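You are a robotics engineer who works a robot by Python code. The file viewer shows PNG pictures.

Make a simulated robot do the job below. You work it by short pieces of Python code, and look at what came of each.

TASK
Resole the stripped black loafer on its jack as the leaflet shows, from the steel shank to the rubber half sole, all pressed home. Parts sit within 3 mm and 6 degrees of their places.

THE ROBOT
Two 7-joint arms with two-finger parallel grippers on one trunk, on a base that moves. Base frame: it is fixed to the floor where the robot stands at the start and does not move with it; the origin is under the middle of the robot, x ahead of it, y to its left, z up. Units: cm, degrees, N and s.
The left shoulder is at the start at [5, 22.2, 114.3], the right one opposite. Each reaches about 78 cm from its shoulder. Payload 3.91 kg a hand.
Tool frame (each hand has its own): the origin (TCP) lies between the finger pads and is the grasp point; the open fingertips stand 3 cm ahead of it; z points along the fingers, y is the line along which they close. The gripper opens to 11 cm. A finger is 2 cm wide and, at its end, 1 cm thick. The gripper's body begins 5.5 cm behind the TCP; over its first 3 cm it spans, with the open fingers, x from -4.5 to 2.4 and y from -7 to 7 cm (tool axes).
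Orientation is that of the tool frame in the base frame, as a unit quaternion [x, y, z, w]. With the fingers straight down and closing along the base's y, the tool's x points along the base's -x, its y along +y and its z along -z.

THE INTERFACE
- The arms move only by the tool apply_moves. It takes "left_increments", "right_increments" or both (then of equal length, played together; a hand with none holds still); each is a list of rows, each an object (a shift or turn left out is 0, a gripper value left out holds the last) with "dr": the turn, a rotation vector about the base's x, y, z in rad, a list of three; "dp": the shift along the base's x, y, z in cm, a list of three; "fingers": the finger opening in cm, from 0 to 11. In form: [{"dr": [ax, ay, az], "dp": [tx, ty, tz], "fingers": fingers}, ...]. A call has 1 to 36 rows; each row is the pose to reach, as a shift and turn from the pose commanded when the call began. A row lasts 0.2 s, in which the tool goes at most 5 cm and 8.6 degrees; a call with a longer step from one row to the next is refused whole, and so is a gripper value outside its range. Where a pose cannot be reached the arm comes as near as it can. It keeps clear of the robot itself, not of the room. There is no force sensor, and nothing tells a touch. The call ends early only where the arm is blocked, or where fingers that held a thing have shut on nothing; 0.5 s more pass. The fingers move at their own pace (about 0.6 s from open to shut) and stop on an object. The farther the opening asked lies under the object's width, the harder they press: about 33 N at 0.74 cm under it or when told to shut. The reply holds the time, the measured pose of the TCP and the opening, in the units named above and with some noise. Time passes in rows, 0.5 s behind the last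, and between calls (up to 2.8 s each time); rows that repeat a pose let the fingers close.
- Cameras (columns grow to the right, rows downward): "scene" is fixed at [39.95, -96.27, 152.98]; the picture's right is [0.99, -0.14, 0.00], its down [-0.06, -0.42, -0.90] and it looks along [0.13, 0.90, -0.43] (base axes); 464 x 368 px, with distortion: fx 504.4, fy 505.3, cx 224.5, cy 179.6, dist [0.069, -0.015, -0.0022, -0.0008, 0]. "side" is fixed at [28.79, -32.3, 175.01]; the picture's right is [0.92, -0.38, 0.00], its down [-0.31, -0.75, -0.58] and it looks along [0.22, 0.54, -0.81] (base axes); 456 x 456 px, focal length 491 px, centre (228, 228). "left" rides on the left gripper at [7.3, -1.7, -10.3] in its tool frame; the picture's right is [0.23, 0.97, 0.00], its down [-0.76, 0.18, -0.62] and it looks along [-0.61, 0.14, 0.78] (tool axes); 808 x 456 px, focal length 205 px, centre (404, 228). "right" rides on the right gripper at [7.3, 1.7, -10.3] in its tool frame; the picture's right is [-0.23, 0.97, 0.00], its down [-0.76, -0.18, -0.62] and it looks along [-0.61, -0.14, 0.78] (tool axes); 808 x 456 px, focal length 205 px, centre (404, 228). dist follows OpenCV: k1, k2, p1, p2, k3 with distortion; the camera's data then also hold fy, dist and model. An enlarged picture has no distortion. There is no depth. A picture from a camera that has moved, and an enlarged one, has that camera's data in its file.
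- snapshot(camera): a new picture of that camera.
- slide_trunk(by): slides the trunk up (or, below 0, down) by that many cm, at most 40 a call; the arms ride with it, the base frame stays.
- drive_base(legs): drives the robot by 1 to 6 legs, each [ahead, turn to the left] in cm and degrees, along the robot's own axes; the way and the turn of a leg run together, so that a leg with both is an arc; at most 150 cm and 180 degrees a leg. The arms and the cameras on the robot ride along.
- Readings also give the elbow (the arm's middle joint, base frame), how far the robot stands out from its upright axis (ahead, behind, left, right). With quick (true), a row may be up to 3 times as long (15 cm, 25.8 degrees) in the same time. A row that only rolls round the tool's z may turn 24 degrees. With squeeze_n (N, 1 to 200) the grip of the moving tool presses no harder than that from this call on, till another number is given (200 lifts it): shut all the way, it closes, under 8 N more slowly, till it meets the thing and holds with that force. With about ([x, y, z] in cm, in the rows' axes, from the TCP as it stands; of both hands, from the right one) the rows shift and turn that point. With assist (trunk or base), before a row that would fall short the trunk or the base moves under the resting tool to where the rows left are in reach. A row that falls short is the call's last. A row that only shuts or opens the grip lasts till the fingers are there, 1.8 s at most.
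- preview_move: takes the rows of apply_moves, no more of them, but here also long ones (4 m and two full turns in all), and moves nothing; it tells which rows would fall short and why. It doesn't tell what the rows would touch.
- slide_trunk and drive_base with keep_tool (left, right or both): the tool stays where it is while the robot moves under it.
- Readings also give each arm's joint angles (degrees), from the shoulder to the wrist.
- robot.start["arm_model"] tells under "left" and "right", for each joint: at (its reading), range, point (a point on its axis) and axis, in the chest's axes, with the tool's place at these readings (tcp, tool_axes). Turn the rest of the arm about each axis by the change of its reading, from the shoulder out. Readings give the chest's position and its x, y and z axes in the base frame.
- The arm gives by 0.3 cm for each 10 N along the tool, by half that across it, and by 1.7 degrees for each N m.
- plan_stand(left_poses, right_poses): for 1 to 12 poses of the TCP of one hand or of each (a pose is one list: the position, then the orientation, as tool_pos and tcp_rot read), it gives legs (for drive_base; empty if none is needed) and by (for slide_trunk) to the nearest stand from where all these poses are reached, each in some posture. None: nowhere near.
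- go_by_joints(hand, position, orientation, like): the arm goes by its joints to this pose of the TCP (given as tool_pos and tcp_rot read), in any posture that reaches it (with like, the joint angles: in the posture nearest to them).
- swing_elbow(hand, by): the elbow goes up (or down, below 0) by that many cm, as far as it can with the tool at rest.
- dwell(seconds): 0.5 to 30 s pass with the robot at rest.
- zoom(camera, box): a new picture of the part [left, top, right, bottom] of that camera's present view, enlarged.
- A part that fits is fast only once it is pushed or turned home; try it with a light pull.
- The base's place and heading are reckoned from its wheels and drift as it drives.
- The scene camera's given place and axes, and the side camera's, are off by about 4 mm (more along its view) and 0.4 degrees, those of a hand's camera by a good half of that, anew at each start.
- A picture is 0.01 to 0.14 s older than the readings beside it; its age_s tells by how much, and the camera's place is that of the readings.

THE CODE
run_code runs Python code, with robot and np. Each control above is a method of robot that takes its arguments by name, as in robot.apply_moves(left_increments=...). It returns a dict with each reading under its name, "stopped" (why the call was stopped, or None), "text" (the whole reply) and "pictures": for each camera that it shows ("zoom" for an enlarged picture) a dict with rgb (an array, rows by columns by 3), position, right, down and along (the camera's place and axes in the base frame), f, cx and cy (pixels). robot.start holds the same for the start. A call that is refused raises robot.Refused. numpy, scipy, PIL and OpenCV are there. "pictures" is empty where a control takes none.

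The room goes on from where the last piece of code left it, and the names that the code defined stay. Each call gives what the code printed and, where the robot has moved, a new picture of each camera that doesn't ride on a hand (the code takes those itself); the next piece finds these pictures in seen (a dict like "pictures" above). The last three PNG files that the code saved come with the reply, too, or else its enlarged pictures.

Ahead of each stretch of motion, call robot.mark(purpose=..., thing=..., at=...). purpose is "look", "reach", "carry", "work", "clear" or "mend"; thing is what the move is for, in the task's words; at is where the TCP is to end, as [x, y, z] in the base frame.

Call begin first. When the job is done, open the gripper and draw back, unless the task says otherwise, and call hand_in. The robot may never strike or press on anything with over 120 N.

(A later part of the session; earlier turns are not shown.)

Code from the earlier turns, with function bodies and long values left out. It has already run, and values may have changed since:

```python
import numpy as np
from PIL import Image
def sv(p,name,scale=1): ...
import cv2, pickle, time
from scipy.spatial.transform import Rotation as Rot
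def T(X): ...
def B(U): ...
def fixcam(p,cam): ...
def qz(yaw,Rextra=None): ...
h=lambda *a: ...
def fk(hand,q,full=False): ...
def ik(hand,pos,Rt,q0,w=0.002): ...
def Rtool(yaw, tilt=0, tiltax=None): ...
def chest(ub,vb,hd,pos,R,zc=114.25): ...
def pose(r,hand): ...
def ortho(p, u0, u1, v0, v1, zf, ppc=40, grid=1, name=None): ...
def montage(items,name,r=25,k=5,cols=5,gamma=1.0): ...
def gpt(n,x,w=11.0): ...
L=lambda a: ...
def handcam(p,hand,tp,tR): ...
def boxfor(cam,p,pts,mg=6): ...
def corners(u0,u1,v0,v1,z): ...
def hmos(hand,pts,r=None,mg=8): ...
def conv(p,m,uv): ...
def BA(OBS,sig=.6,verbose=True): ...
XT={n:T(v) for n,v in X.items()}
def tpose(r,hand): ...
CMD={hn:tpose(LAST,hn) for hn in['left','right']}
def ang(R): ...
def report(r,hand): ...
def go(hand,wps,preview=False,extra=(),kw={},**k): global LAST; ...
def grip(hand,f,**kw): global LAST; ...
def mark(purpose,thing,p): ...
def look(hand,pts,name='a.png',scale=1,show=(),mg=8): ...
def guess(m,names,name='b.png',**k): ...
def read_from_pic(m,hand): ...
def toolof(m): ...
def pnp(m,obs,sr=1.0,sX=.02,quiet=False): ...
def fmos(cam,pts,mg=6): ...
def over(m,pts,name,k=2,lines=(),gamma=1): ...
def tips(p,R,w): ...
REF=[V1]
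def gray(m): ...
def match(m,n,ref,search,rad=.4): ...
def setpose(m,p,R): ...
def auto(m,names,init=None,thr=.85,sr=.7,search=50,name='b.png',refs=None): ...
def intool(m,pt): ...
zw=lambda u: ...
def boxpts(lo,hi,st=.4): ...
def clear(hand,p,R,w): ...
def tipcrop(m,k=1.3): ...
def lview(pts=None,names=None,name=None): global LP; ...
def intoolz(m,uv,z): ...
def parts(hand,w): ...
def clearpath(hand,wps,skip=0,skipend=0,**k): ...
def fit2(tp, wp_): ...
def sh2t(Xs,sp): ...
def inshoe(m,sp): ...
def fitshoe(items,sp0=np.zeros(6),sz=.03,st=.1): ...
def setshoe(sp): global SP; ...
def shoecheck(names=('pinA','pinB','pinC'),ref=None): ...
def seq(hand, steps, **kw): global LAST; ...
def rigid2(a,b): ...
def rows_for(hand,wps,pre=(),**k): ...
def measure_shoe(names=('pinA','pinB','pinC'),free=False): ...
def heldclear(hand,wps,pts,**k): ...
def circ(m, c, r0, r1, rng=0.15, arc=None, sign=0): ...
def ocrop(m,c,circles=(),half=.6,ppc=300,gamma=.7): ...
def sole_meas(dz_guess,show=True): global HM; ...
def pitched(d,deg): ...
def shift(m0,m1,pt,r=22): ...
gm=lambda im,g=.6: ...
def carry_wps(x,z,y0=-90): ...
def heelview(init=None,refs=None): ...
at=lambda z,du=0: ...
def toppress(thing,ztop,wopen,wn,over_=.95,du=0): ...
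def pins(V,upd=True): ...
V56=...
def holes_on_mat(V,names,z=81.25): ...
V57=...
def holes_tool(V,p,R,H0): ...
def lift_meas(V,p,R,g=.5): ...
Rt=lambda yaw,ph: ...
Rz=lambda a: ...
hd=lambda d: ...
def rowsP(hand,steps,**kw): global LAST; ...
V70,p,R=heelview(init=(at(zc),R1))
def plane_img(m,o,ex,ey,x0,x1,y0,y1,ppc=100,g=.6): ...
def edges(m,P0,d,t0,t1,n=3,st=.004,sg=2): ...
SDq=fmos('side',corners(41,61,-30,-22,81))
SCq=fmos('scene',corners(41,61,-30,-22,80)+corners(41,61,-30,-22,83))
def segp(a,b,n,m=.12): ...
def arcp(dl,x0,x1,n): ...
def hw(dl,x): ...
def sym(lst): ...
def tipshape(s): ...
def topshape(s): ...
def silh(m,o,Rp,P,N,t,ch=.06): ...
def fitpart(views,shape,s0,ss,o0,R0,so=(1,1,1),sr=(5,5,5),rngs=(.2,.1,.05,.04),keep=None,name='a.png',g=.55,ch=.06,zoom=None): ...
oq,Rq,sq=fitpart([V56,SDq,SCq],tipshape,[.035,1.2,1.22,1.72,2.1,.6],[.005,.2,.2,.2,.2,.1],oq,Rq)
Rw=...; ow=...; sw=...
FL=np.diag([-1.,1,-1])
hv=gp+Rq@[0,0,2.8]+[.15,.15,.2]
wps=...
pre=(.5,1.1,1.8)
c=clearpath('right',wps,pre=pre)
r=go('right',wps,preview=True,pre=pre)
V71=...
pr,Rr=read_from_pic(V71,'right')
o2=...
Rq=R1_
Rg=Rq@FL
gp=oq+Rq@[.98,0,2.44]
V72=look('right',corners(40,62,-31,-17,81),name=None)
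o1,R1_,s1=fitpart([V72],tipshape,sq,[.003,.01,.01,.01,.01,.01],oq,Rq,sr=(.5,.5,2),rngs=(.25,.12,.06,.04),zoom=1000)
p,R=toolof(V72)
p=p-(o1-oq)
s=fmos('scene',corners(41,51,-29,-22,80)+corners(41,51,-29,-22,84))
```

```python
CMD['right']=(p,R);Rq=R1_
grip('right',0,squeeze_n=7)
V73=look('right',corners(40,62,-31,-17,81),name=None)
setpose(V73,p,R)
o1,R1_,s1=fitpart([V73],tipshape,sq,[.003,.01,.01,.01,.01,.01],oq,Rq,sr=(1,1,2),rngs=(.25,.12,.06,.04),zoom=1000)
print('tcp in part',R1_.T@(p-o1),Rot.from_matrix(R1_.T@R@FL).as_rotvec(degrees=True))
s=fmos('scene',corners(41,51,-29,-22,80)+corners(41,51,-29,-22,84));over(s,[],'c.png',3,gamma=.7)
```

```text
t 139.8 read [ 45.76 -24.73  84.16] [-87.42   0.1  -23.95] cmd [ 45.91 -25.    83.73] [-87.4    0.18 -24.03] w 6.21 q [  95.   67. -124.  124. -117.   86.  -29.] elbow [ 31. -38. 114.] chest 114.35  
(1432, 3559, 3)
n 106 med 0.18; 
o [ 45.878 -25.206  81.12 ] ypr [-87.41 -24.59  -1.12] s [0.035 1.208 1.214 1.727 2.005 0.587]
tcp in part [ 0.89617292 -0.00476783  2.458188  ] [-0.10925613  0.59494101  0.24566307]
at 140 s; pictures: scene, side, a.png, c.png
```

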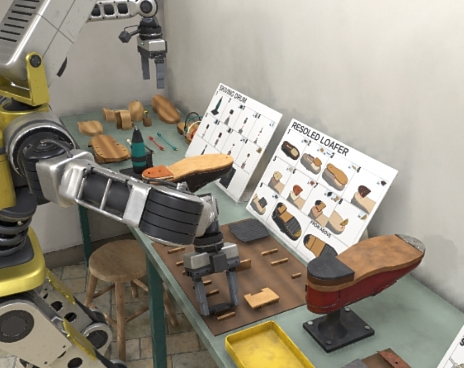

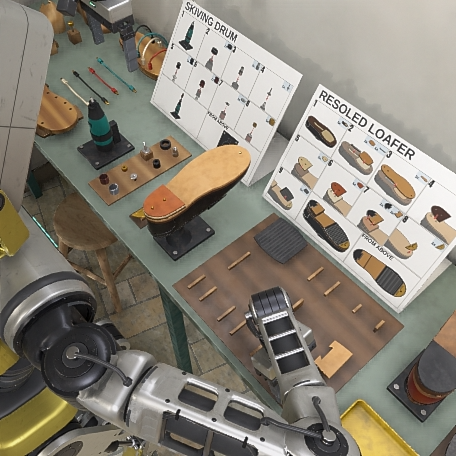

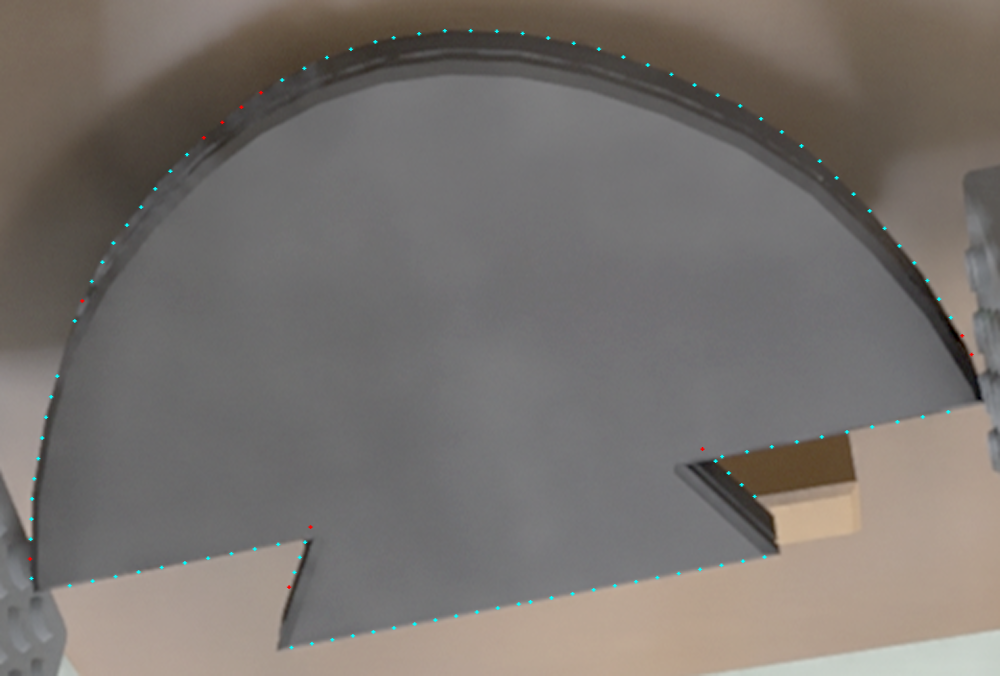

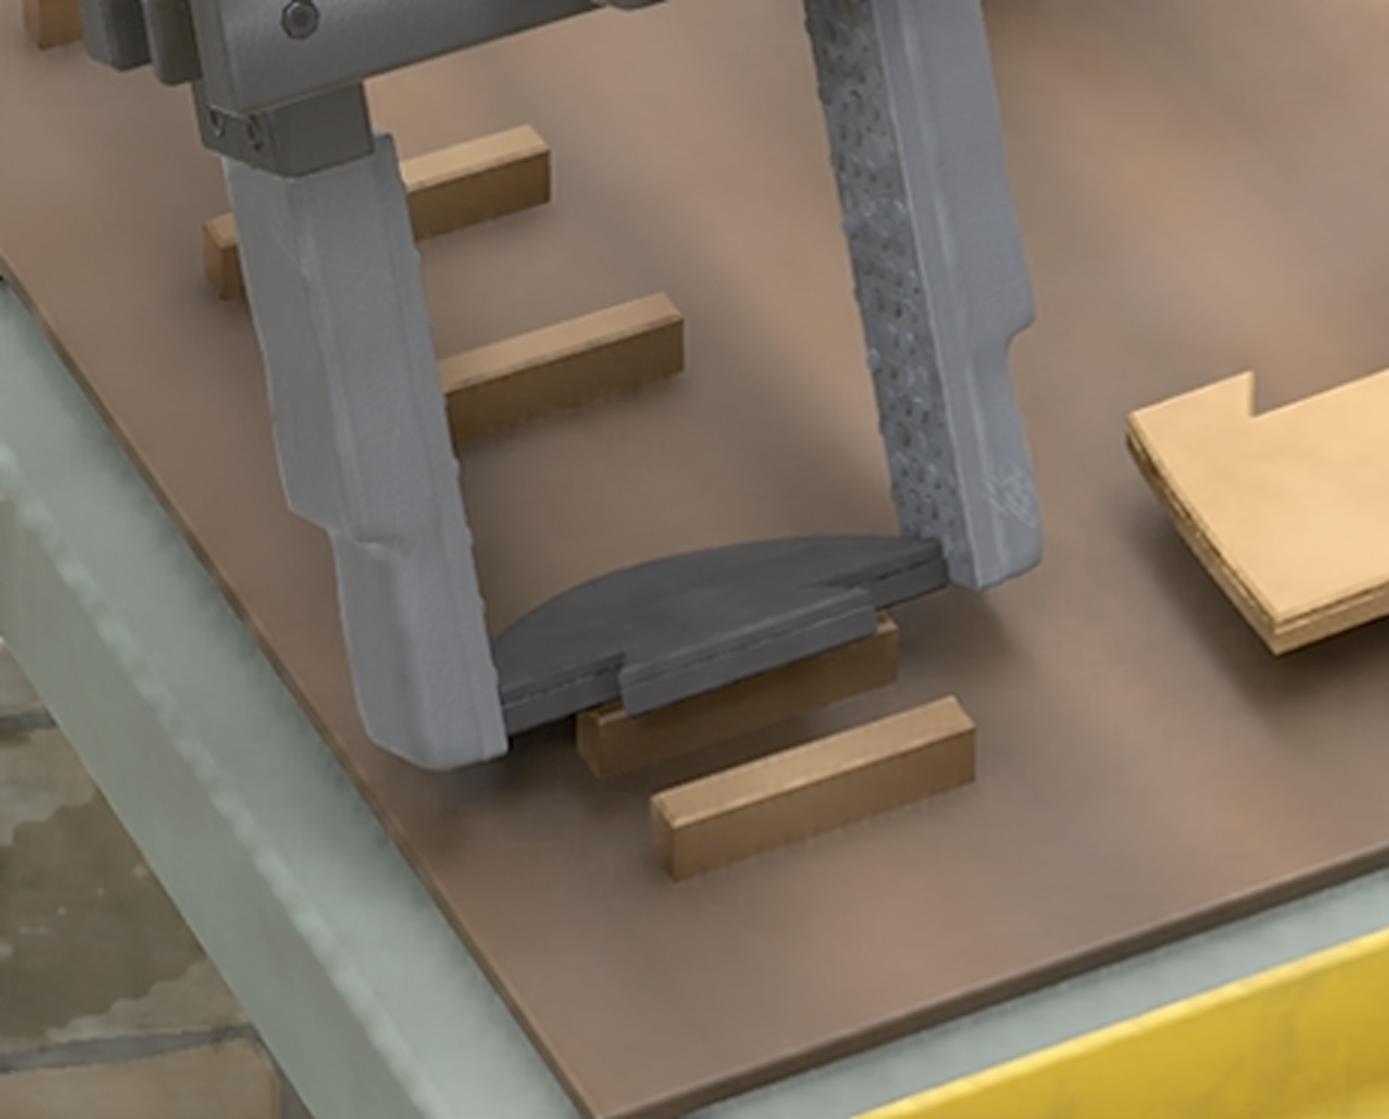

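```python
oT=R.T@(o1-p);RTq=R.T@R1_
yH=hd(XT['pinB']-XT['pinA']);Rp=Rz(yH)@RTq.T;tp=XT['pinA']+[0,0,.62+.55]-Rp@oT;print(tp,ang(Rp),yH)
ta=tp-[.1,.25,0]
wps=[(p+[0,1.6,5.5],Rt(-85,-23),None),(np.array([45.8,2.5,101.3]),Rt(-26,-6),None),(np.array([ta[0],ta[1]-.8,102.1]),Rz(-1)@Rp,None),(ta,Rp,None)]
tpts=np.array([[a,b,3.1] for a in np.arange(-1.2,2.7,.5) for b in np.arange(-3,3.1,.6)])
c=clearpath('right',wps,pre=(.3,));heldclear('right',wps,tpts,pre=(.3,))
r=go('right',wps,preview=True,pre=(.3,))
S1=fmos('scene',corners(42,53,11,21,94)+corners(42,53,11,21,99));SD1=fmos('side',corners(42,53,11,21,96.5))
if 'every row is in reach' in r['text']:
    mark('carry','black rubber heel tip',tp-[0,0,.97])
    go('right',wps,pre=(.3,))
    V74,p,R=heelview();sv(V74,'b.png',1)
    S2=fmos('scene',corners(42,53,11,21,94)+corners(42,53,11,21,99));SD2=fmos('side',corners(42,53,11,21,96.5))
    o1,R1_,s1=fitpart([V74],tipshape,sq,[.003,.01,.01,.01,.01,.05],p+R@oT,R@RTq,sr=(1,1,2),rngs=(.15,.08,.04),zoom=1000)
    print('in tool',R.T@(o1-p),oT,'vs pin',o1-XT['pinA'])
    Image.fromarray(np.hstack([cv2.resize(gm(m['rgb'],.6),(int(800*m['rgb'].shape[1]/m['rgb'].shape[0]),800),interpolation=cv2.INTER_CUBIC) for m in (S2,SD2)])).save('c.png')
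```

```text
[ 46.03879536  16.12744465 100.183188  ] [ 2.24  0.59 -0.13] 1.9957525510954248
{'body': 8.95, 'blk': 9.43, 'cam': 13.08, 'carr': 7.76, 'wrist': 17.62} fingers [34.9 34.6 33.7 31.3 27.8 24.2 20.8 17.6 14.5 11.3  8.   4.8  2.1  2.   1.9  0.9  0.4]
held [37.4 37.  35.7 33.  29.3 25.7 22.1 18.6 15.2 11.9  8.6  5.6  3.   1.9  1.9  0.9  0.4] umax 49.4
17 every row is in reach
t 143.5 read [ 45.86  16.18 100.57] [ 2.06  0.76 -0.47] cmd [ 45.94  15.88 100.18] [ 2.24  0.59 -0.13] w 6.2 q [102.   6. -91. 101. -78.  88. -87.] elbow [ 47. -13. 120.] chest 114.42  
(1162, 1697, 3)
{'eH': [0.2, 0.1], 'eN': [0.1, 0.0], 'eF': [-0.1, -0.5], 'uNB': [-0.0, 0.1], 'pm1': [-0.1, -0.3], 'pm2': [0.0, -0.4], 'pm3': [-0.2, -0.1], 'pm4': [0.2, 0.1], 'ra1': [0.3, -0.2], 'ra2': [0.1, -0.0], 'ra3': [-0.1, 0.0], 'ra4': [-0.1, -0.0], 'ra5': [0.1, -0.0], 'ra7': [-0.1, 0.2], 'mN2': [-0.1, -0.1], 'bolt': [-0.2, 1.0], 'er1': [0.0, 0.2], 'er2': [-0.1, 0.2]}
PnP [ 46.111  16.04  100.341] [ 1.83  0.72 -0.49] tip [46.073 16.015 97.342] | read [ 45.74  16.29 100.64] [ 2.12  0.87 -0.43] | diff [ 0.37 -0.25 -0.3 ] | vs cmd [0.17 0.16 0.16]
n 109 med 0.17; 
o [45.212 16.006 97.874] ypr [ 1.66 -0.23 -0.33] s [0.035 1.205 1.213 1.726 2.008 0.578]
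in tool [0.86780546 0.01447466 2.47885203] [0.87056144 0.01325167 2.46734352] vs pin [ 0.06899141 -0.09500494  1.3188192 ]
at 144 s; pictures: scene, side, b.png, a.png, c.png
```

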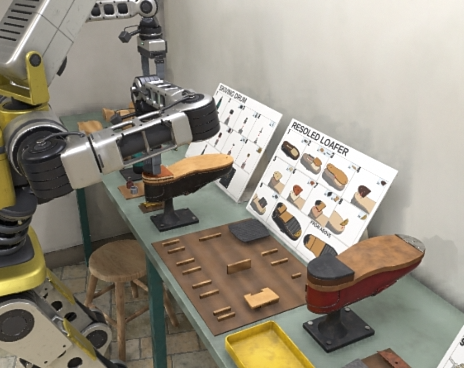

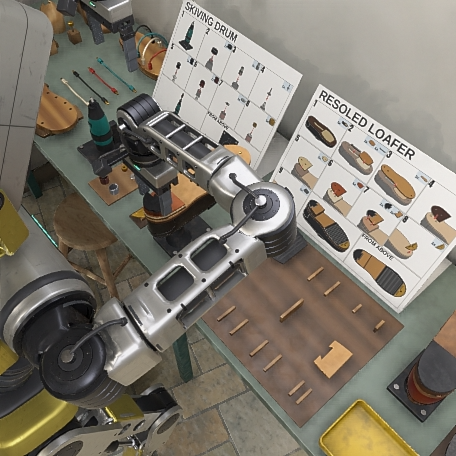

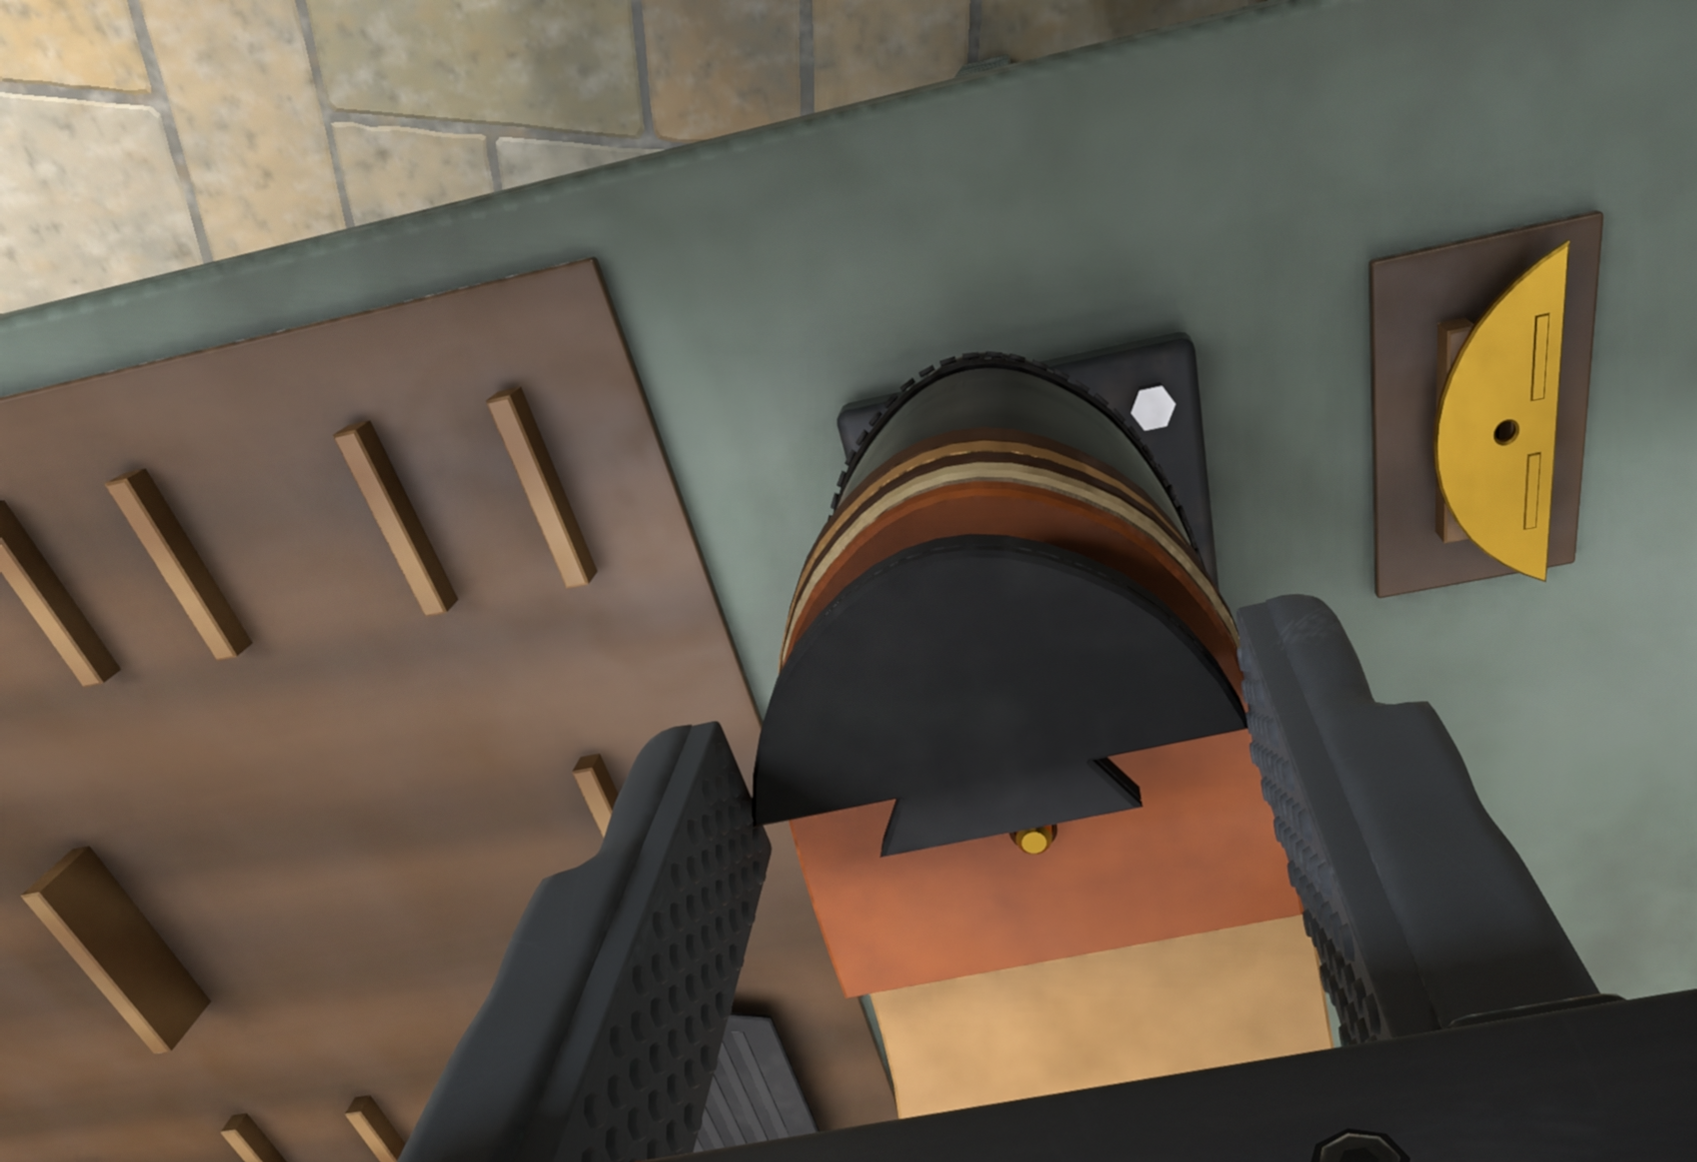

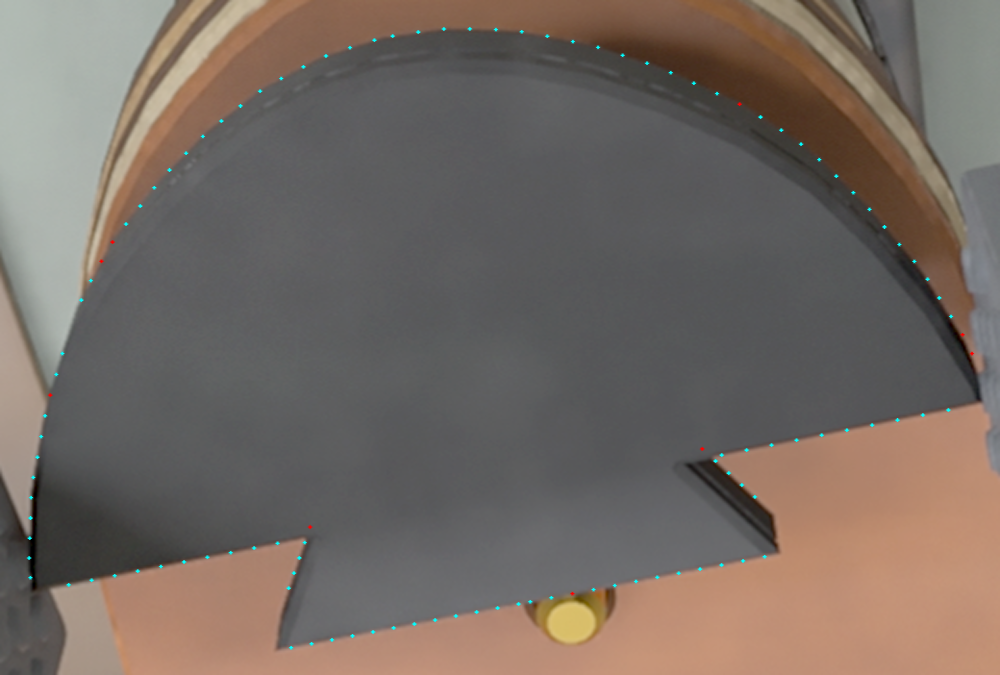

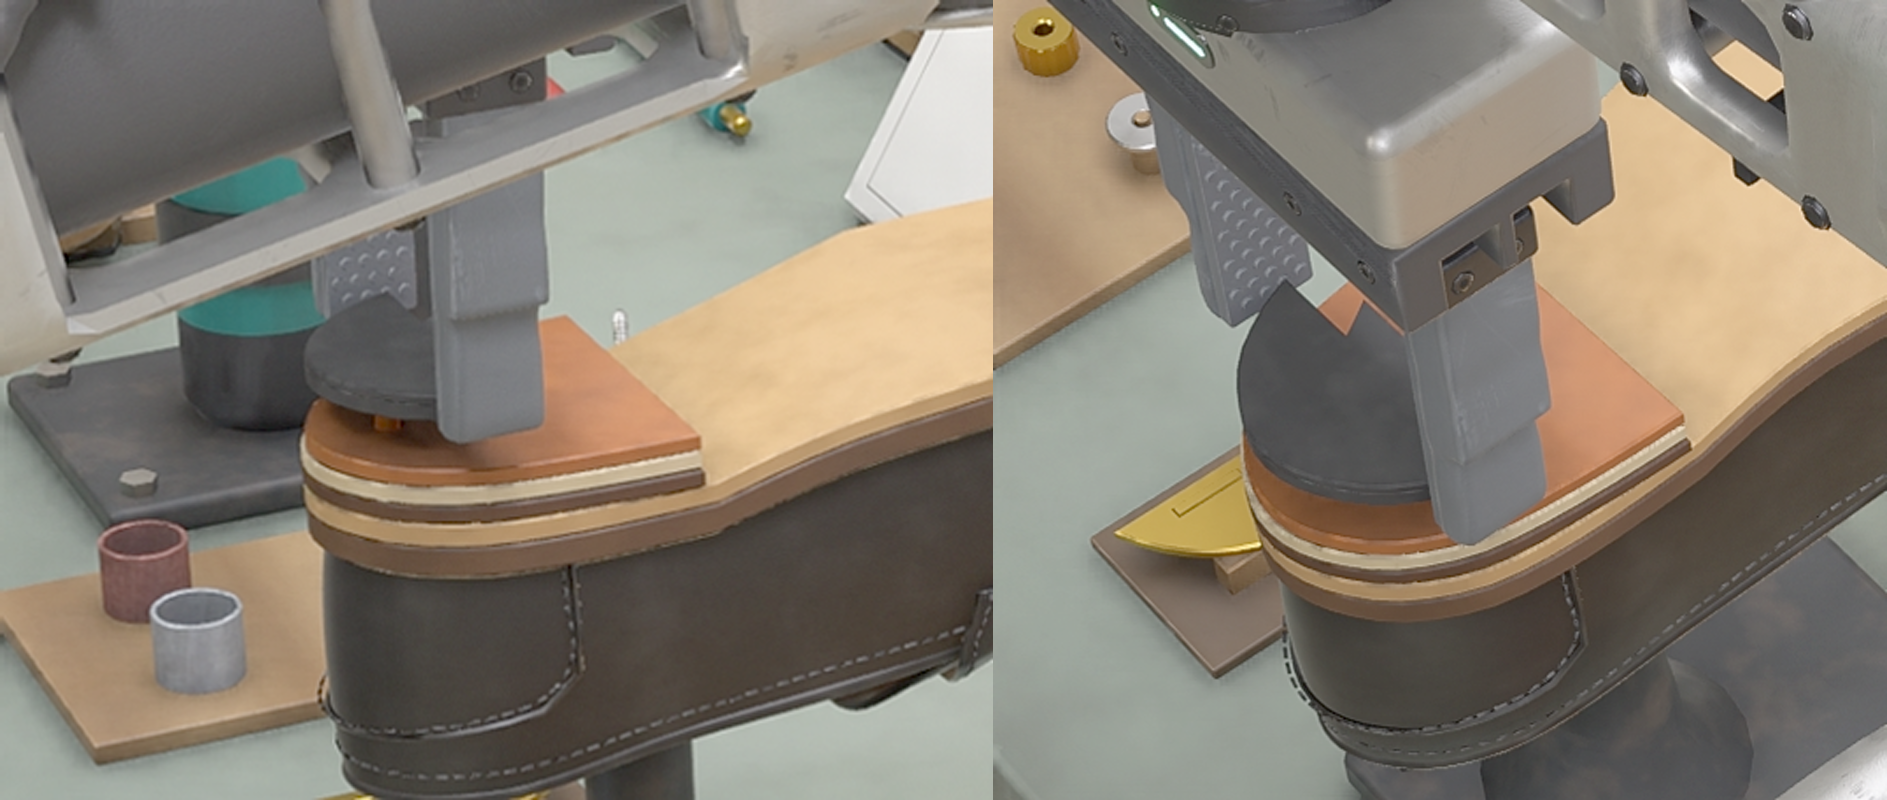

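```python
CMD['right']=(p,R);oT=R.T@(o1-p);RTq=R.T@R1_;sq=s1.copy()
_=fitpart([SDq,SCq],tipshape,sq,[.1,.2,.2,.2,.2,.1],oq,Rq,rngs=(.08,.04),name=None)
_=fitpart([V56,SDq,SCq],tipshape,sq,[.1,.2,.2,.2,.2,.1],oq,Rq,rngs=(.08,.04),name=None)
cB,rB,_=circ(V74,XT['pinB'],.165,.18,rng=.1);print('pinB',(cB-XT['pinB']).round(3),rB)
def redshape(s): return sym([arcp(s[0],-3,s[1],50),segp([s[1],hw(s[0],s[1])],[s[1],-.08],20)])
oR=XT['pinA']-[0,0,.425]
kp=lambda j,P,N,k:k<-.05
oa,Ra,_=fitpart([S1,SD1],redshape,[0,5.57,.41],[.003,.005,.01],oR,Rz(yH),sr=(.2,.2,2),rngs=(.15,.08,.04),name='a.png')
ob,Rb,_=fitpart([V70],redshape,[0,5.57,.41],[.003,.005,.01],oR,Rz(yH),so=(1,1,.01),sr=(.2,.2,2),rngs=(.06,.04),name='b.png')
print('fixed-hand',oa-ob)
def shifted(m,d): m=dict(m);m['C']=m['C']+B(d);return m
def kp(j,P,N,k):
    if j==0: return P[:,0]<9
    return (P[:,0]<-.45)|((P[:,1]>0)&(P[:,0]<(0.0 if j==1 else 1.9)))
o2,R2_,s2=fitpart([V74,shifted(S2,ob-oa),shifted(SD2,ob-oa)],tipshape,sq,[.1,.1,.1,.1,.1,.1],o1,R1_,sr=(1,1,2),rngs=(.08,.05,.04),keep=kp,name='c.png')
print(o2-o1)
```

```text
n 103 med 0.03; n 111 med 0.04; 
o [ 45.884 -25.231  81.171] ypr [-87.29 -24.19  -1.06] s [0.029 1.221 1.224 1.741 2.026 0.563]
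n 104 med 0.22; n 108 med 0.36; n 108 med 0.3; 
o [ 45.916 -25.208  81.151] ypr [-87.48 -24.21  -1.31] s [0.04  1.21  1.216 1.729 2.011 0.587]
pinB [-0.013 -0.013  0.   ] 0.17500000000000002
n 138 med 0.25; n 140 med 0.24; 
o [45.128 16.017 96.222] ypr [ 2.42 -0.03 -0.07] s [0.    5.57  0.409]
n 93 med 0.51; 
o [45.192 16.09  96.136] ypr [ 2.65 -0.17 -0.  ] s [-0.002  5.571  0.41 ]
fixed-hand [-0.06351294 -0.07268141  0.08539221]
n 108 med 0.14; n 39 med 0.51; n 62 med 0.5; 
o [45.223 16.006 97.829] ypr [ 1.58 -0.15 -0.46] s [0.029 1.22  1.228 1.731 2.026 0.541]
[ 0.01131771  0.00004754 -0.04458308]
at 144 s; pictures: a.png, b.png, c.png
```

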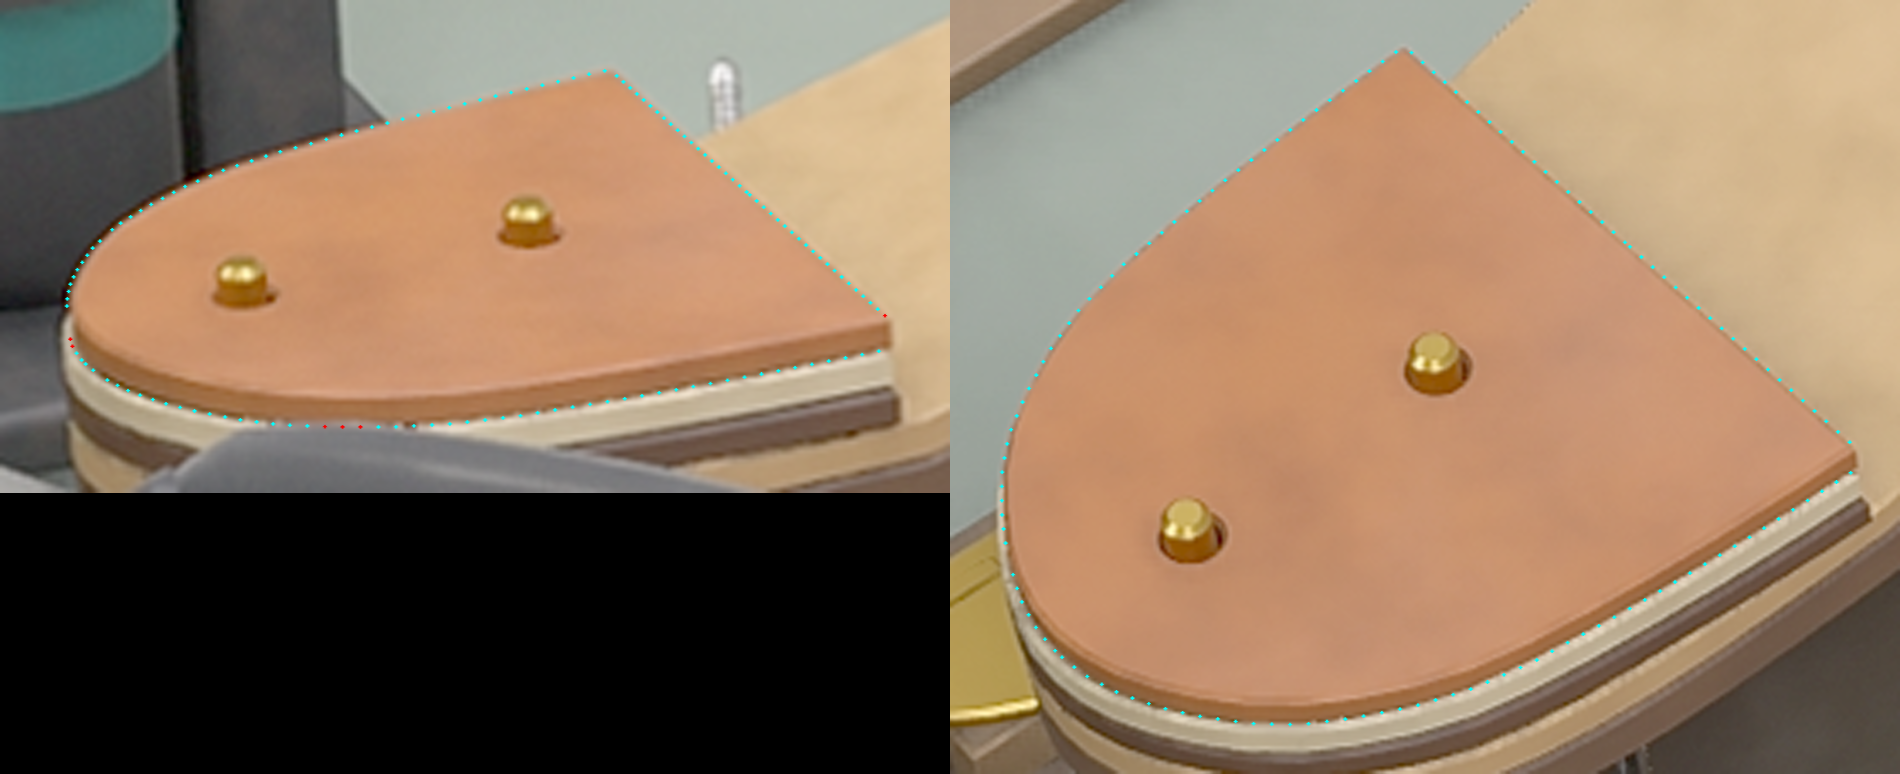

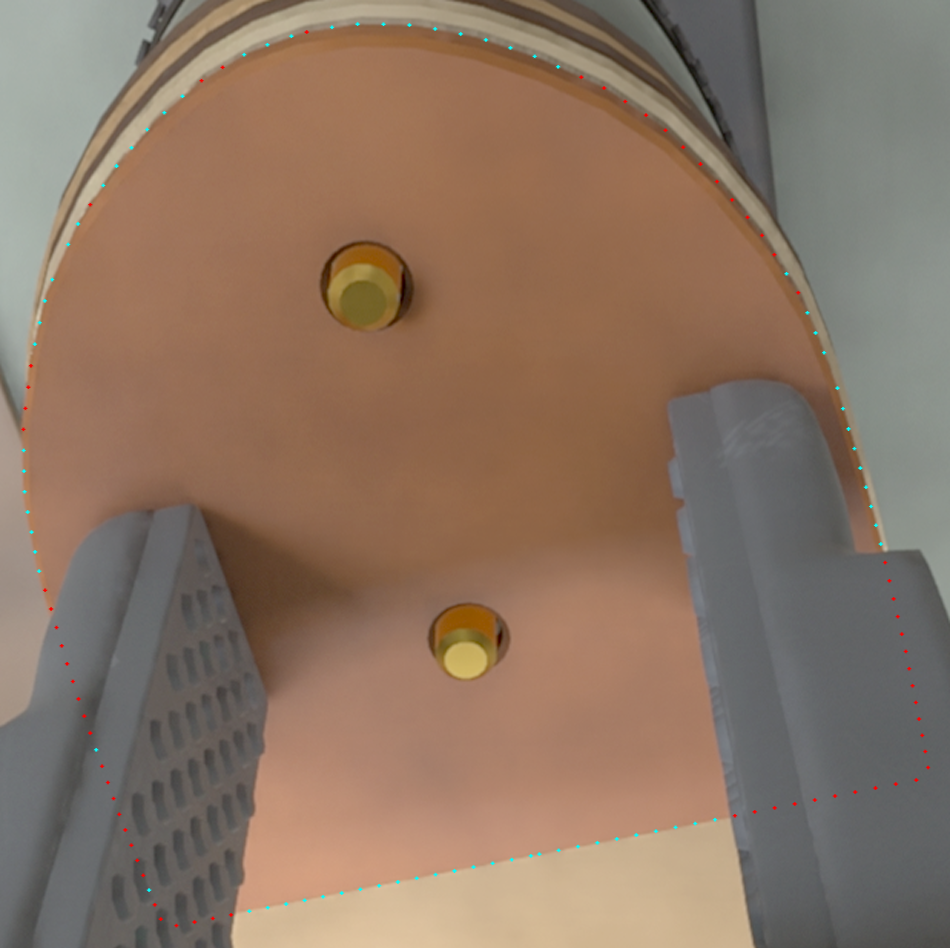

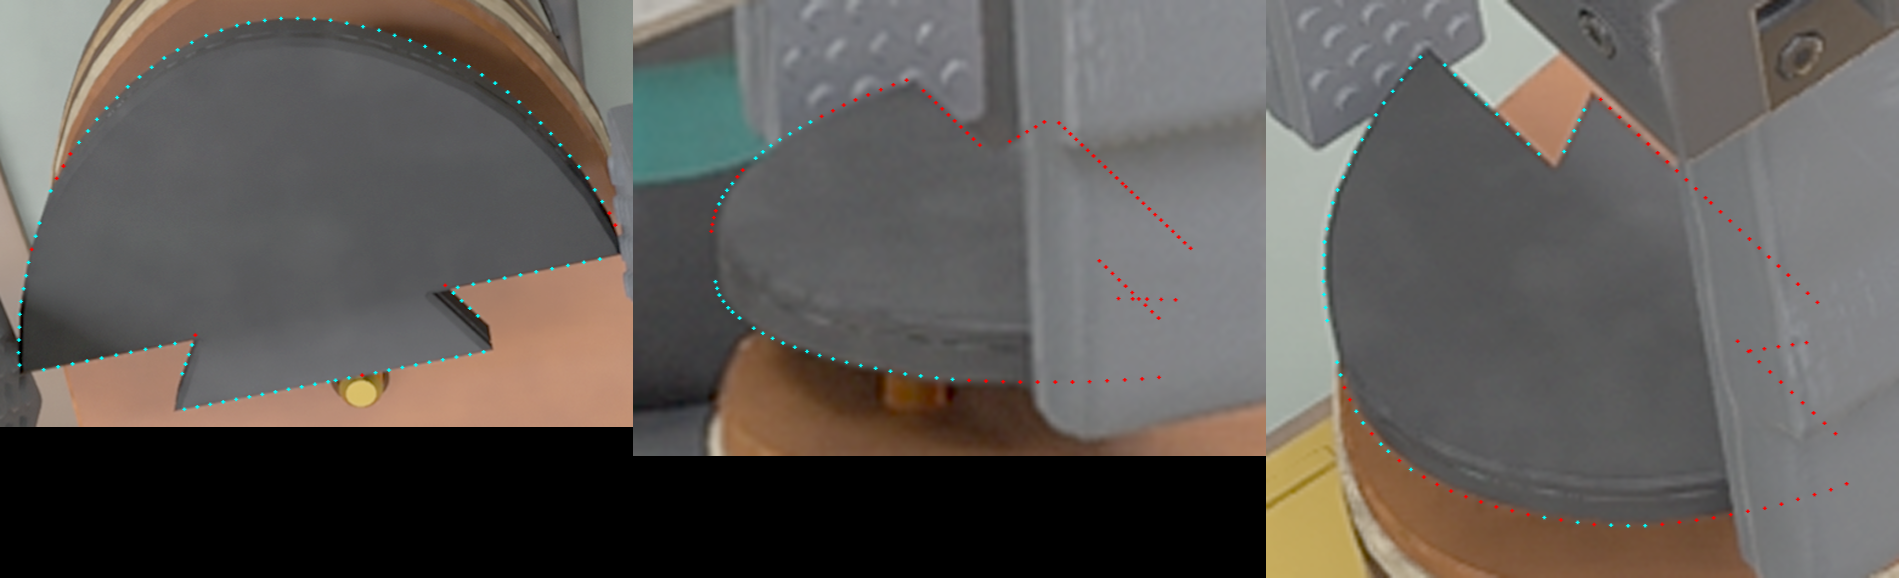

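```python
oT=R.T@((o1+o2)/2-p)
def tip_meas(init=None,fit=True):
    V,p,R=heelview(init=init)
    cB,rB,_=circ(V,XT['pinB'],.165,.18,rng=.1);dB=cB-XT['pinB']
    o1,R1_,s1=fitpart([V],tipshape,sq,[.001]*6,p+R@oT,R@RTq,sr=(2,2,2),rngs=(.15,.08,.04),zoom=1000)
    e=p+R@oT-XT['pinA']-dB
    print('pinB',dB.round(3),'in tool',(R.T@(o1-p)).round(3),Rot.from_matrix(RTq.T@R.T@R1_).as_rotvec(degrees=True).round(2),'e',e.round(3))
    return V,p,R,e
dR=Rz(.3);d=np.array([-.095,.08,-.58])
go('right',[(p+d+(R@oT-dR@R@oT),dR@R,None)],v=1.2)
V75,p,R,e=tip_meas()
```

```text
t 144.1 read [ 45.74  16.25 100.  ] [ 1.94  0.75 -0.36] cmd [46.02 16.13 99.76] [ 2.13  0.72 -0.49] w 6.2 q [101.   6. -92. 101. -79.  88. -86.] elbow [ 47. -13. 120.] chest 114.42  
(1174, 1717, 3)
{'eH': [0.2, 0.2], 'eN': [0.1, 0.3], 'eF': [-0.3, -0.5], 'uNB': [0.2, -0.4], 'pm1': [-0.1, -0.1], 'pm2': [0.1, -0.5], 'pm3': [-0.0, -0.1], 'pm4': [0.1, 0.3], 'ra1': [0.1, -0.2], 'ra2': [0.1, 0.0], 'ra3': [-0.0, 0.1], 'ra4': [-0.2, 0.0], 'ra5': [-0.0, 0.2], 'ra7': [-0.1, 0.1], 'mN2': [0.1, 0.0], 'bolt': [-0.2, 1.1], 'er1': [0.3, -0.5], 'er2': [-0.2, 0.1]}
PnP [46.054 16.161 99.72 ] [ 1.95  0.69 -0.35] tip [46.018 16.143 96.721] | read [ 45.83  16.28 100.19] [ 2.06  0.64 -0.28] | diff [ 0.23 -0.12 -0.47] | vs cmd [ 0.04  0.04 -0.04]
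n 107 med 0.2; 
o [45.153 16.132 97.26 ] ypr [ 1.78 -0.18 -0.17] s [0.035 1.205 1.213 1.726 2.008 0.578]
pinB [-0.007 -0.01   0.   ] in tool [0.871 0.015 2.472] [0.02 0.08 0.  ] e [0.026 0.04  0.675]
at 144 s; pictures: scene, side, a.png
```

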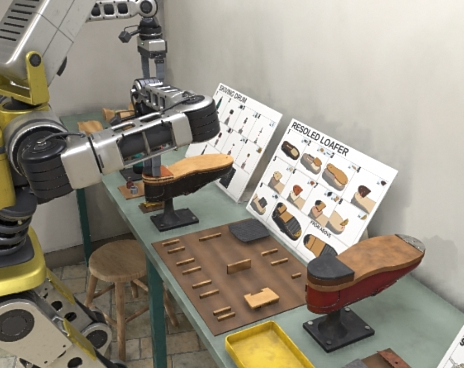

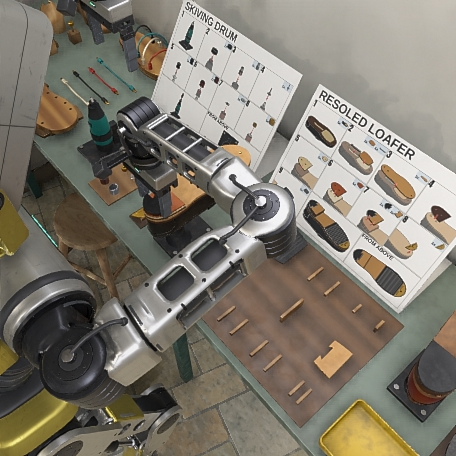

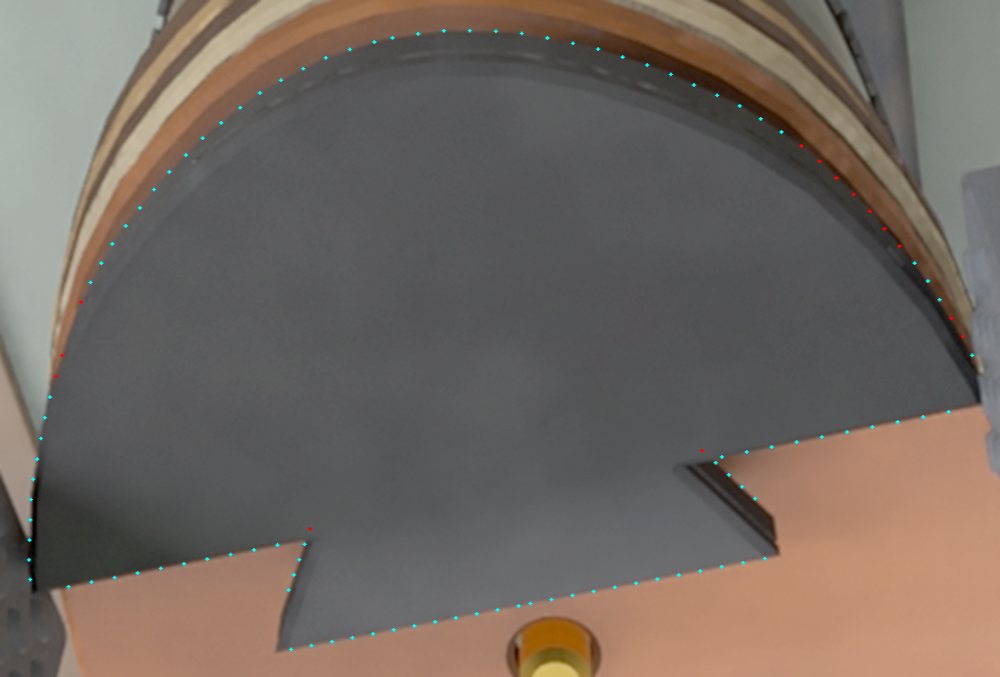

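```python
CMD['right']=(p,R);d=np.array([-.035,-.04,0])
seq('right',[(p+d+[0,0,-.03],None),(p+d+[0,0,-.15],None),(p+d+[0,0,-.3],None)])
V76,p,R,e=tip_meas()
s=fmos('scene',corners(42,53,11,21,94)+corners(42,53,11,21,99));over(s,[],'c.png',3,gamma=.6)
```

```text
t 145.0 read [45.78 16.06 99.75] [ 2.06  0.75 -0.36] cmd [46.02 16.12 99.42] [ 1.95  0.69 -0.35] w 6.2 q [101.   6. -92. 102. -79.  87. -86.] elbow [ 47. -13. 120.] chest 114.42  
(1185, 1735, 3)
{'eH': [0.2, 0.2], 'eN': [0.1, 0.3], 'eF': [-0.5, -0.8], 'uNB': [0.2, 0.2], 'pm1': [-0.0, -0.2], 'pm2': [0.2, -0.4], 'pm3': [-0.1, -0.0], 'pm4': [0.1, 0.2], 'ra1': [0.2, -0.2], 'ra2': [0.1, 0.1], 'ra3': [-0.1, 0.2], 'ra4': [-0.2, -0.3], 'ra5': [0.1, -0.0], 'ra7': [-0.1, 0.1], 'mN2': [0.1, -0.2], 'bolt': [-0.1, 1.3], 'er1': [0.1, -0.2], 'er2': [-0.2, 0.2]}
PnP [46.016 16.09  99.481] [ 1.97  0.7  -0.35] tip [45.98  16.072 96.481] | read [45.62 16.16 99.89] [ 1.99  0.64 -0.28] | diff [ 0.4  -0.07 -0.41] | vs cmd [-0.   -0.03  0.06]
n 107 med 0.25; 
o [45.085 16.098 97.062] ypr [ 1.34 -0.35 -0.99] s [0.035 1.205 1.213 1.726 2.008 0.578]
pinB [ 0.002 -0.007  0.   ] in tool [0.9   0.054 2.43 ] [-0.8  -0.09 -0.46] e [-0.021 -0.034  0.436]
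at 145 s; pictures: scene, side, a.png, c.png
```

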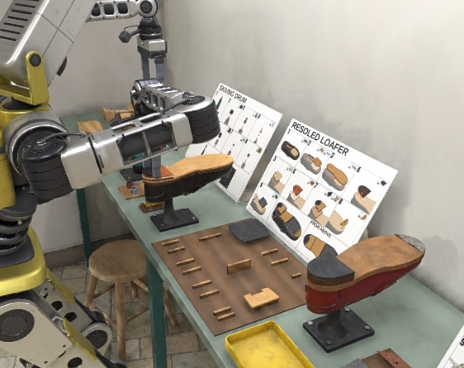

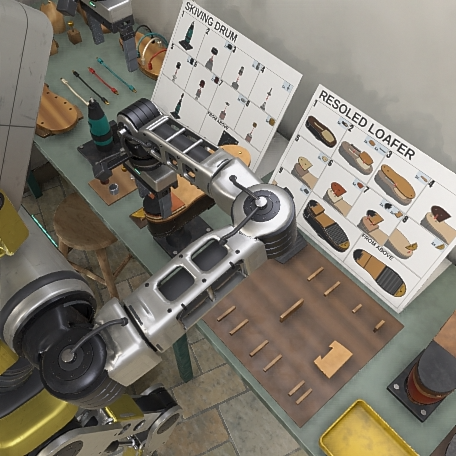

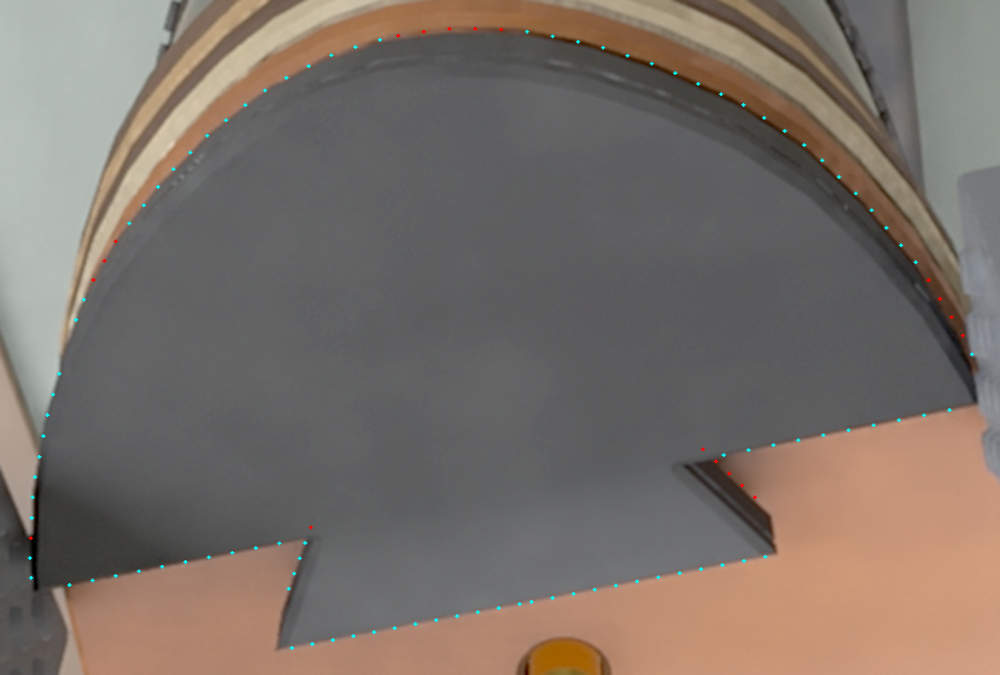

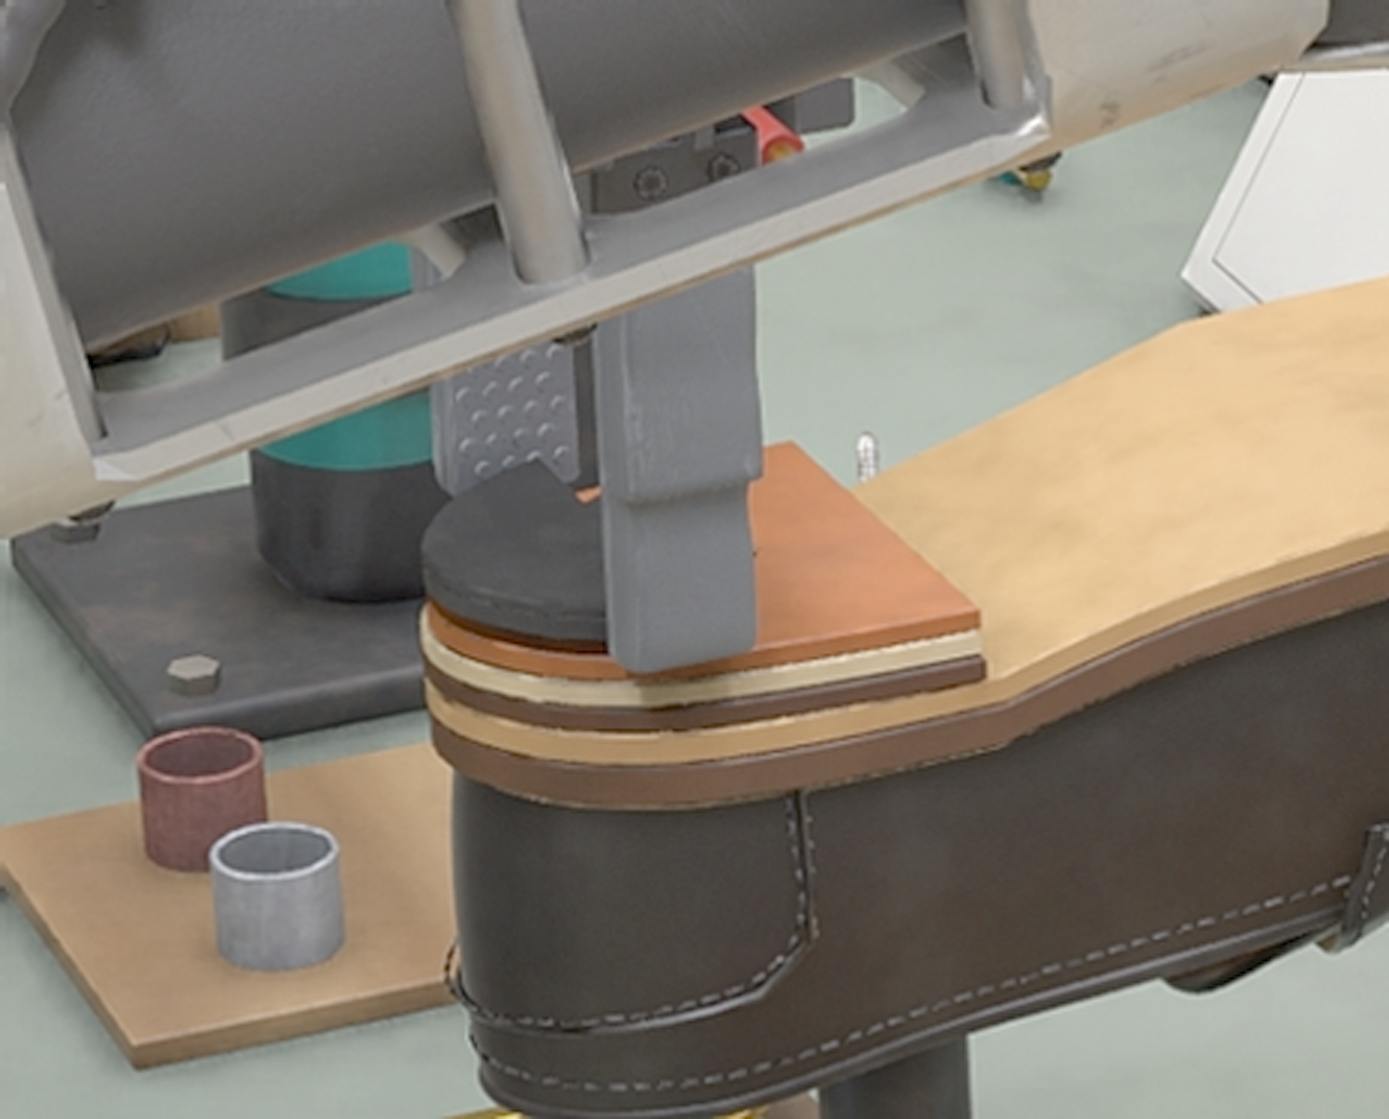

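```python
def toolimg(V,x0=-2.3,x1=2.5,y0=-3.8,y1=3.8,ppc=120,g=.45):
    pp,RR=toolof(V);Rp_=RR@RTq;return plane_img(V,pp+RR@oT,Rp_[:,0],Rp_[:,1],x0,x1,y0,y1,ppc,g)
a,b=toolimg(V75),toolimg(V76)
df=np.clip(128+4*(b.astype(int)-a),0,255).astype(np.uint8)
Image.fromarray(np.vstack([np.hstack([a,b]),np.hstack([df,toolimg(V74)])])).save('a.png')
for V in (V74,V75,V76):
    pp,RR=toolof(V);Rp_=RR@RTq;o=pp+RR@oT;ex,ey=Rp_[:,0],Rp_[:,1]
    print([edges(V,o+y*ey,ex,x0,x0+.3,1)[0][0] for y,x0 in[(-2.7,1.05),(2.7,1.05),(-1.2,1.85),(1.2,1.85)]],edges(V,o,-ex,1.5,2.05,3,sg=3),edges(V,o+1.7*ex,-ey,1.3,1.75,1),edges(V,o+1.6*ex,ey,1.2,1.8,2))
```

```text
[1.178, 1.178, 1.978, 1.978] [(1.708, 0.15), (1.744, 0.08), (1.864, 0.38)] [(1.58, 0.83)] [(1.48, 0.68), (1.656, 1.19)]
[1.174, 1.178, 1.978, 1.978] [(1.708, 0.09), (1.868, 0.31), (2.012, 0.3)] [(1.584, 0.79)] [(1.484, 0.61), (1.66, 1.07)]
[1.178, 1.174, 1.978, 1.978] [(1.744, 0.19), (1.884, 0.52), (2.036, 0.18)] [(1.584, 0.83)] [(1.48, 0.58), (1.66, 1.05)]
at 145 s; pictures: a.png
```

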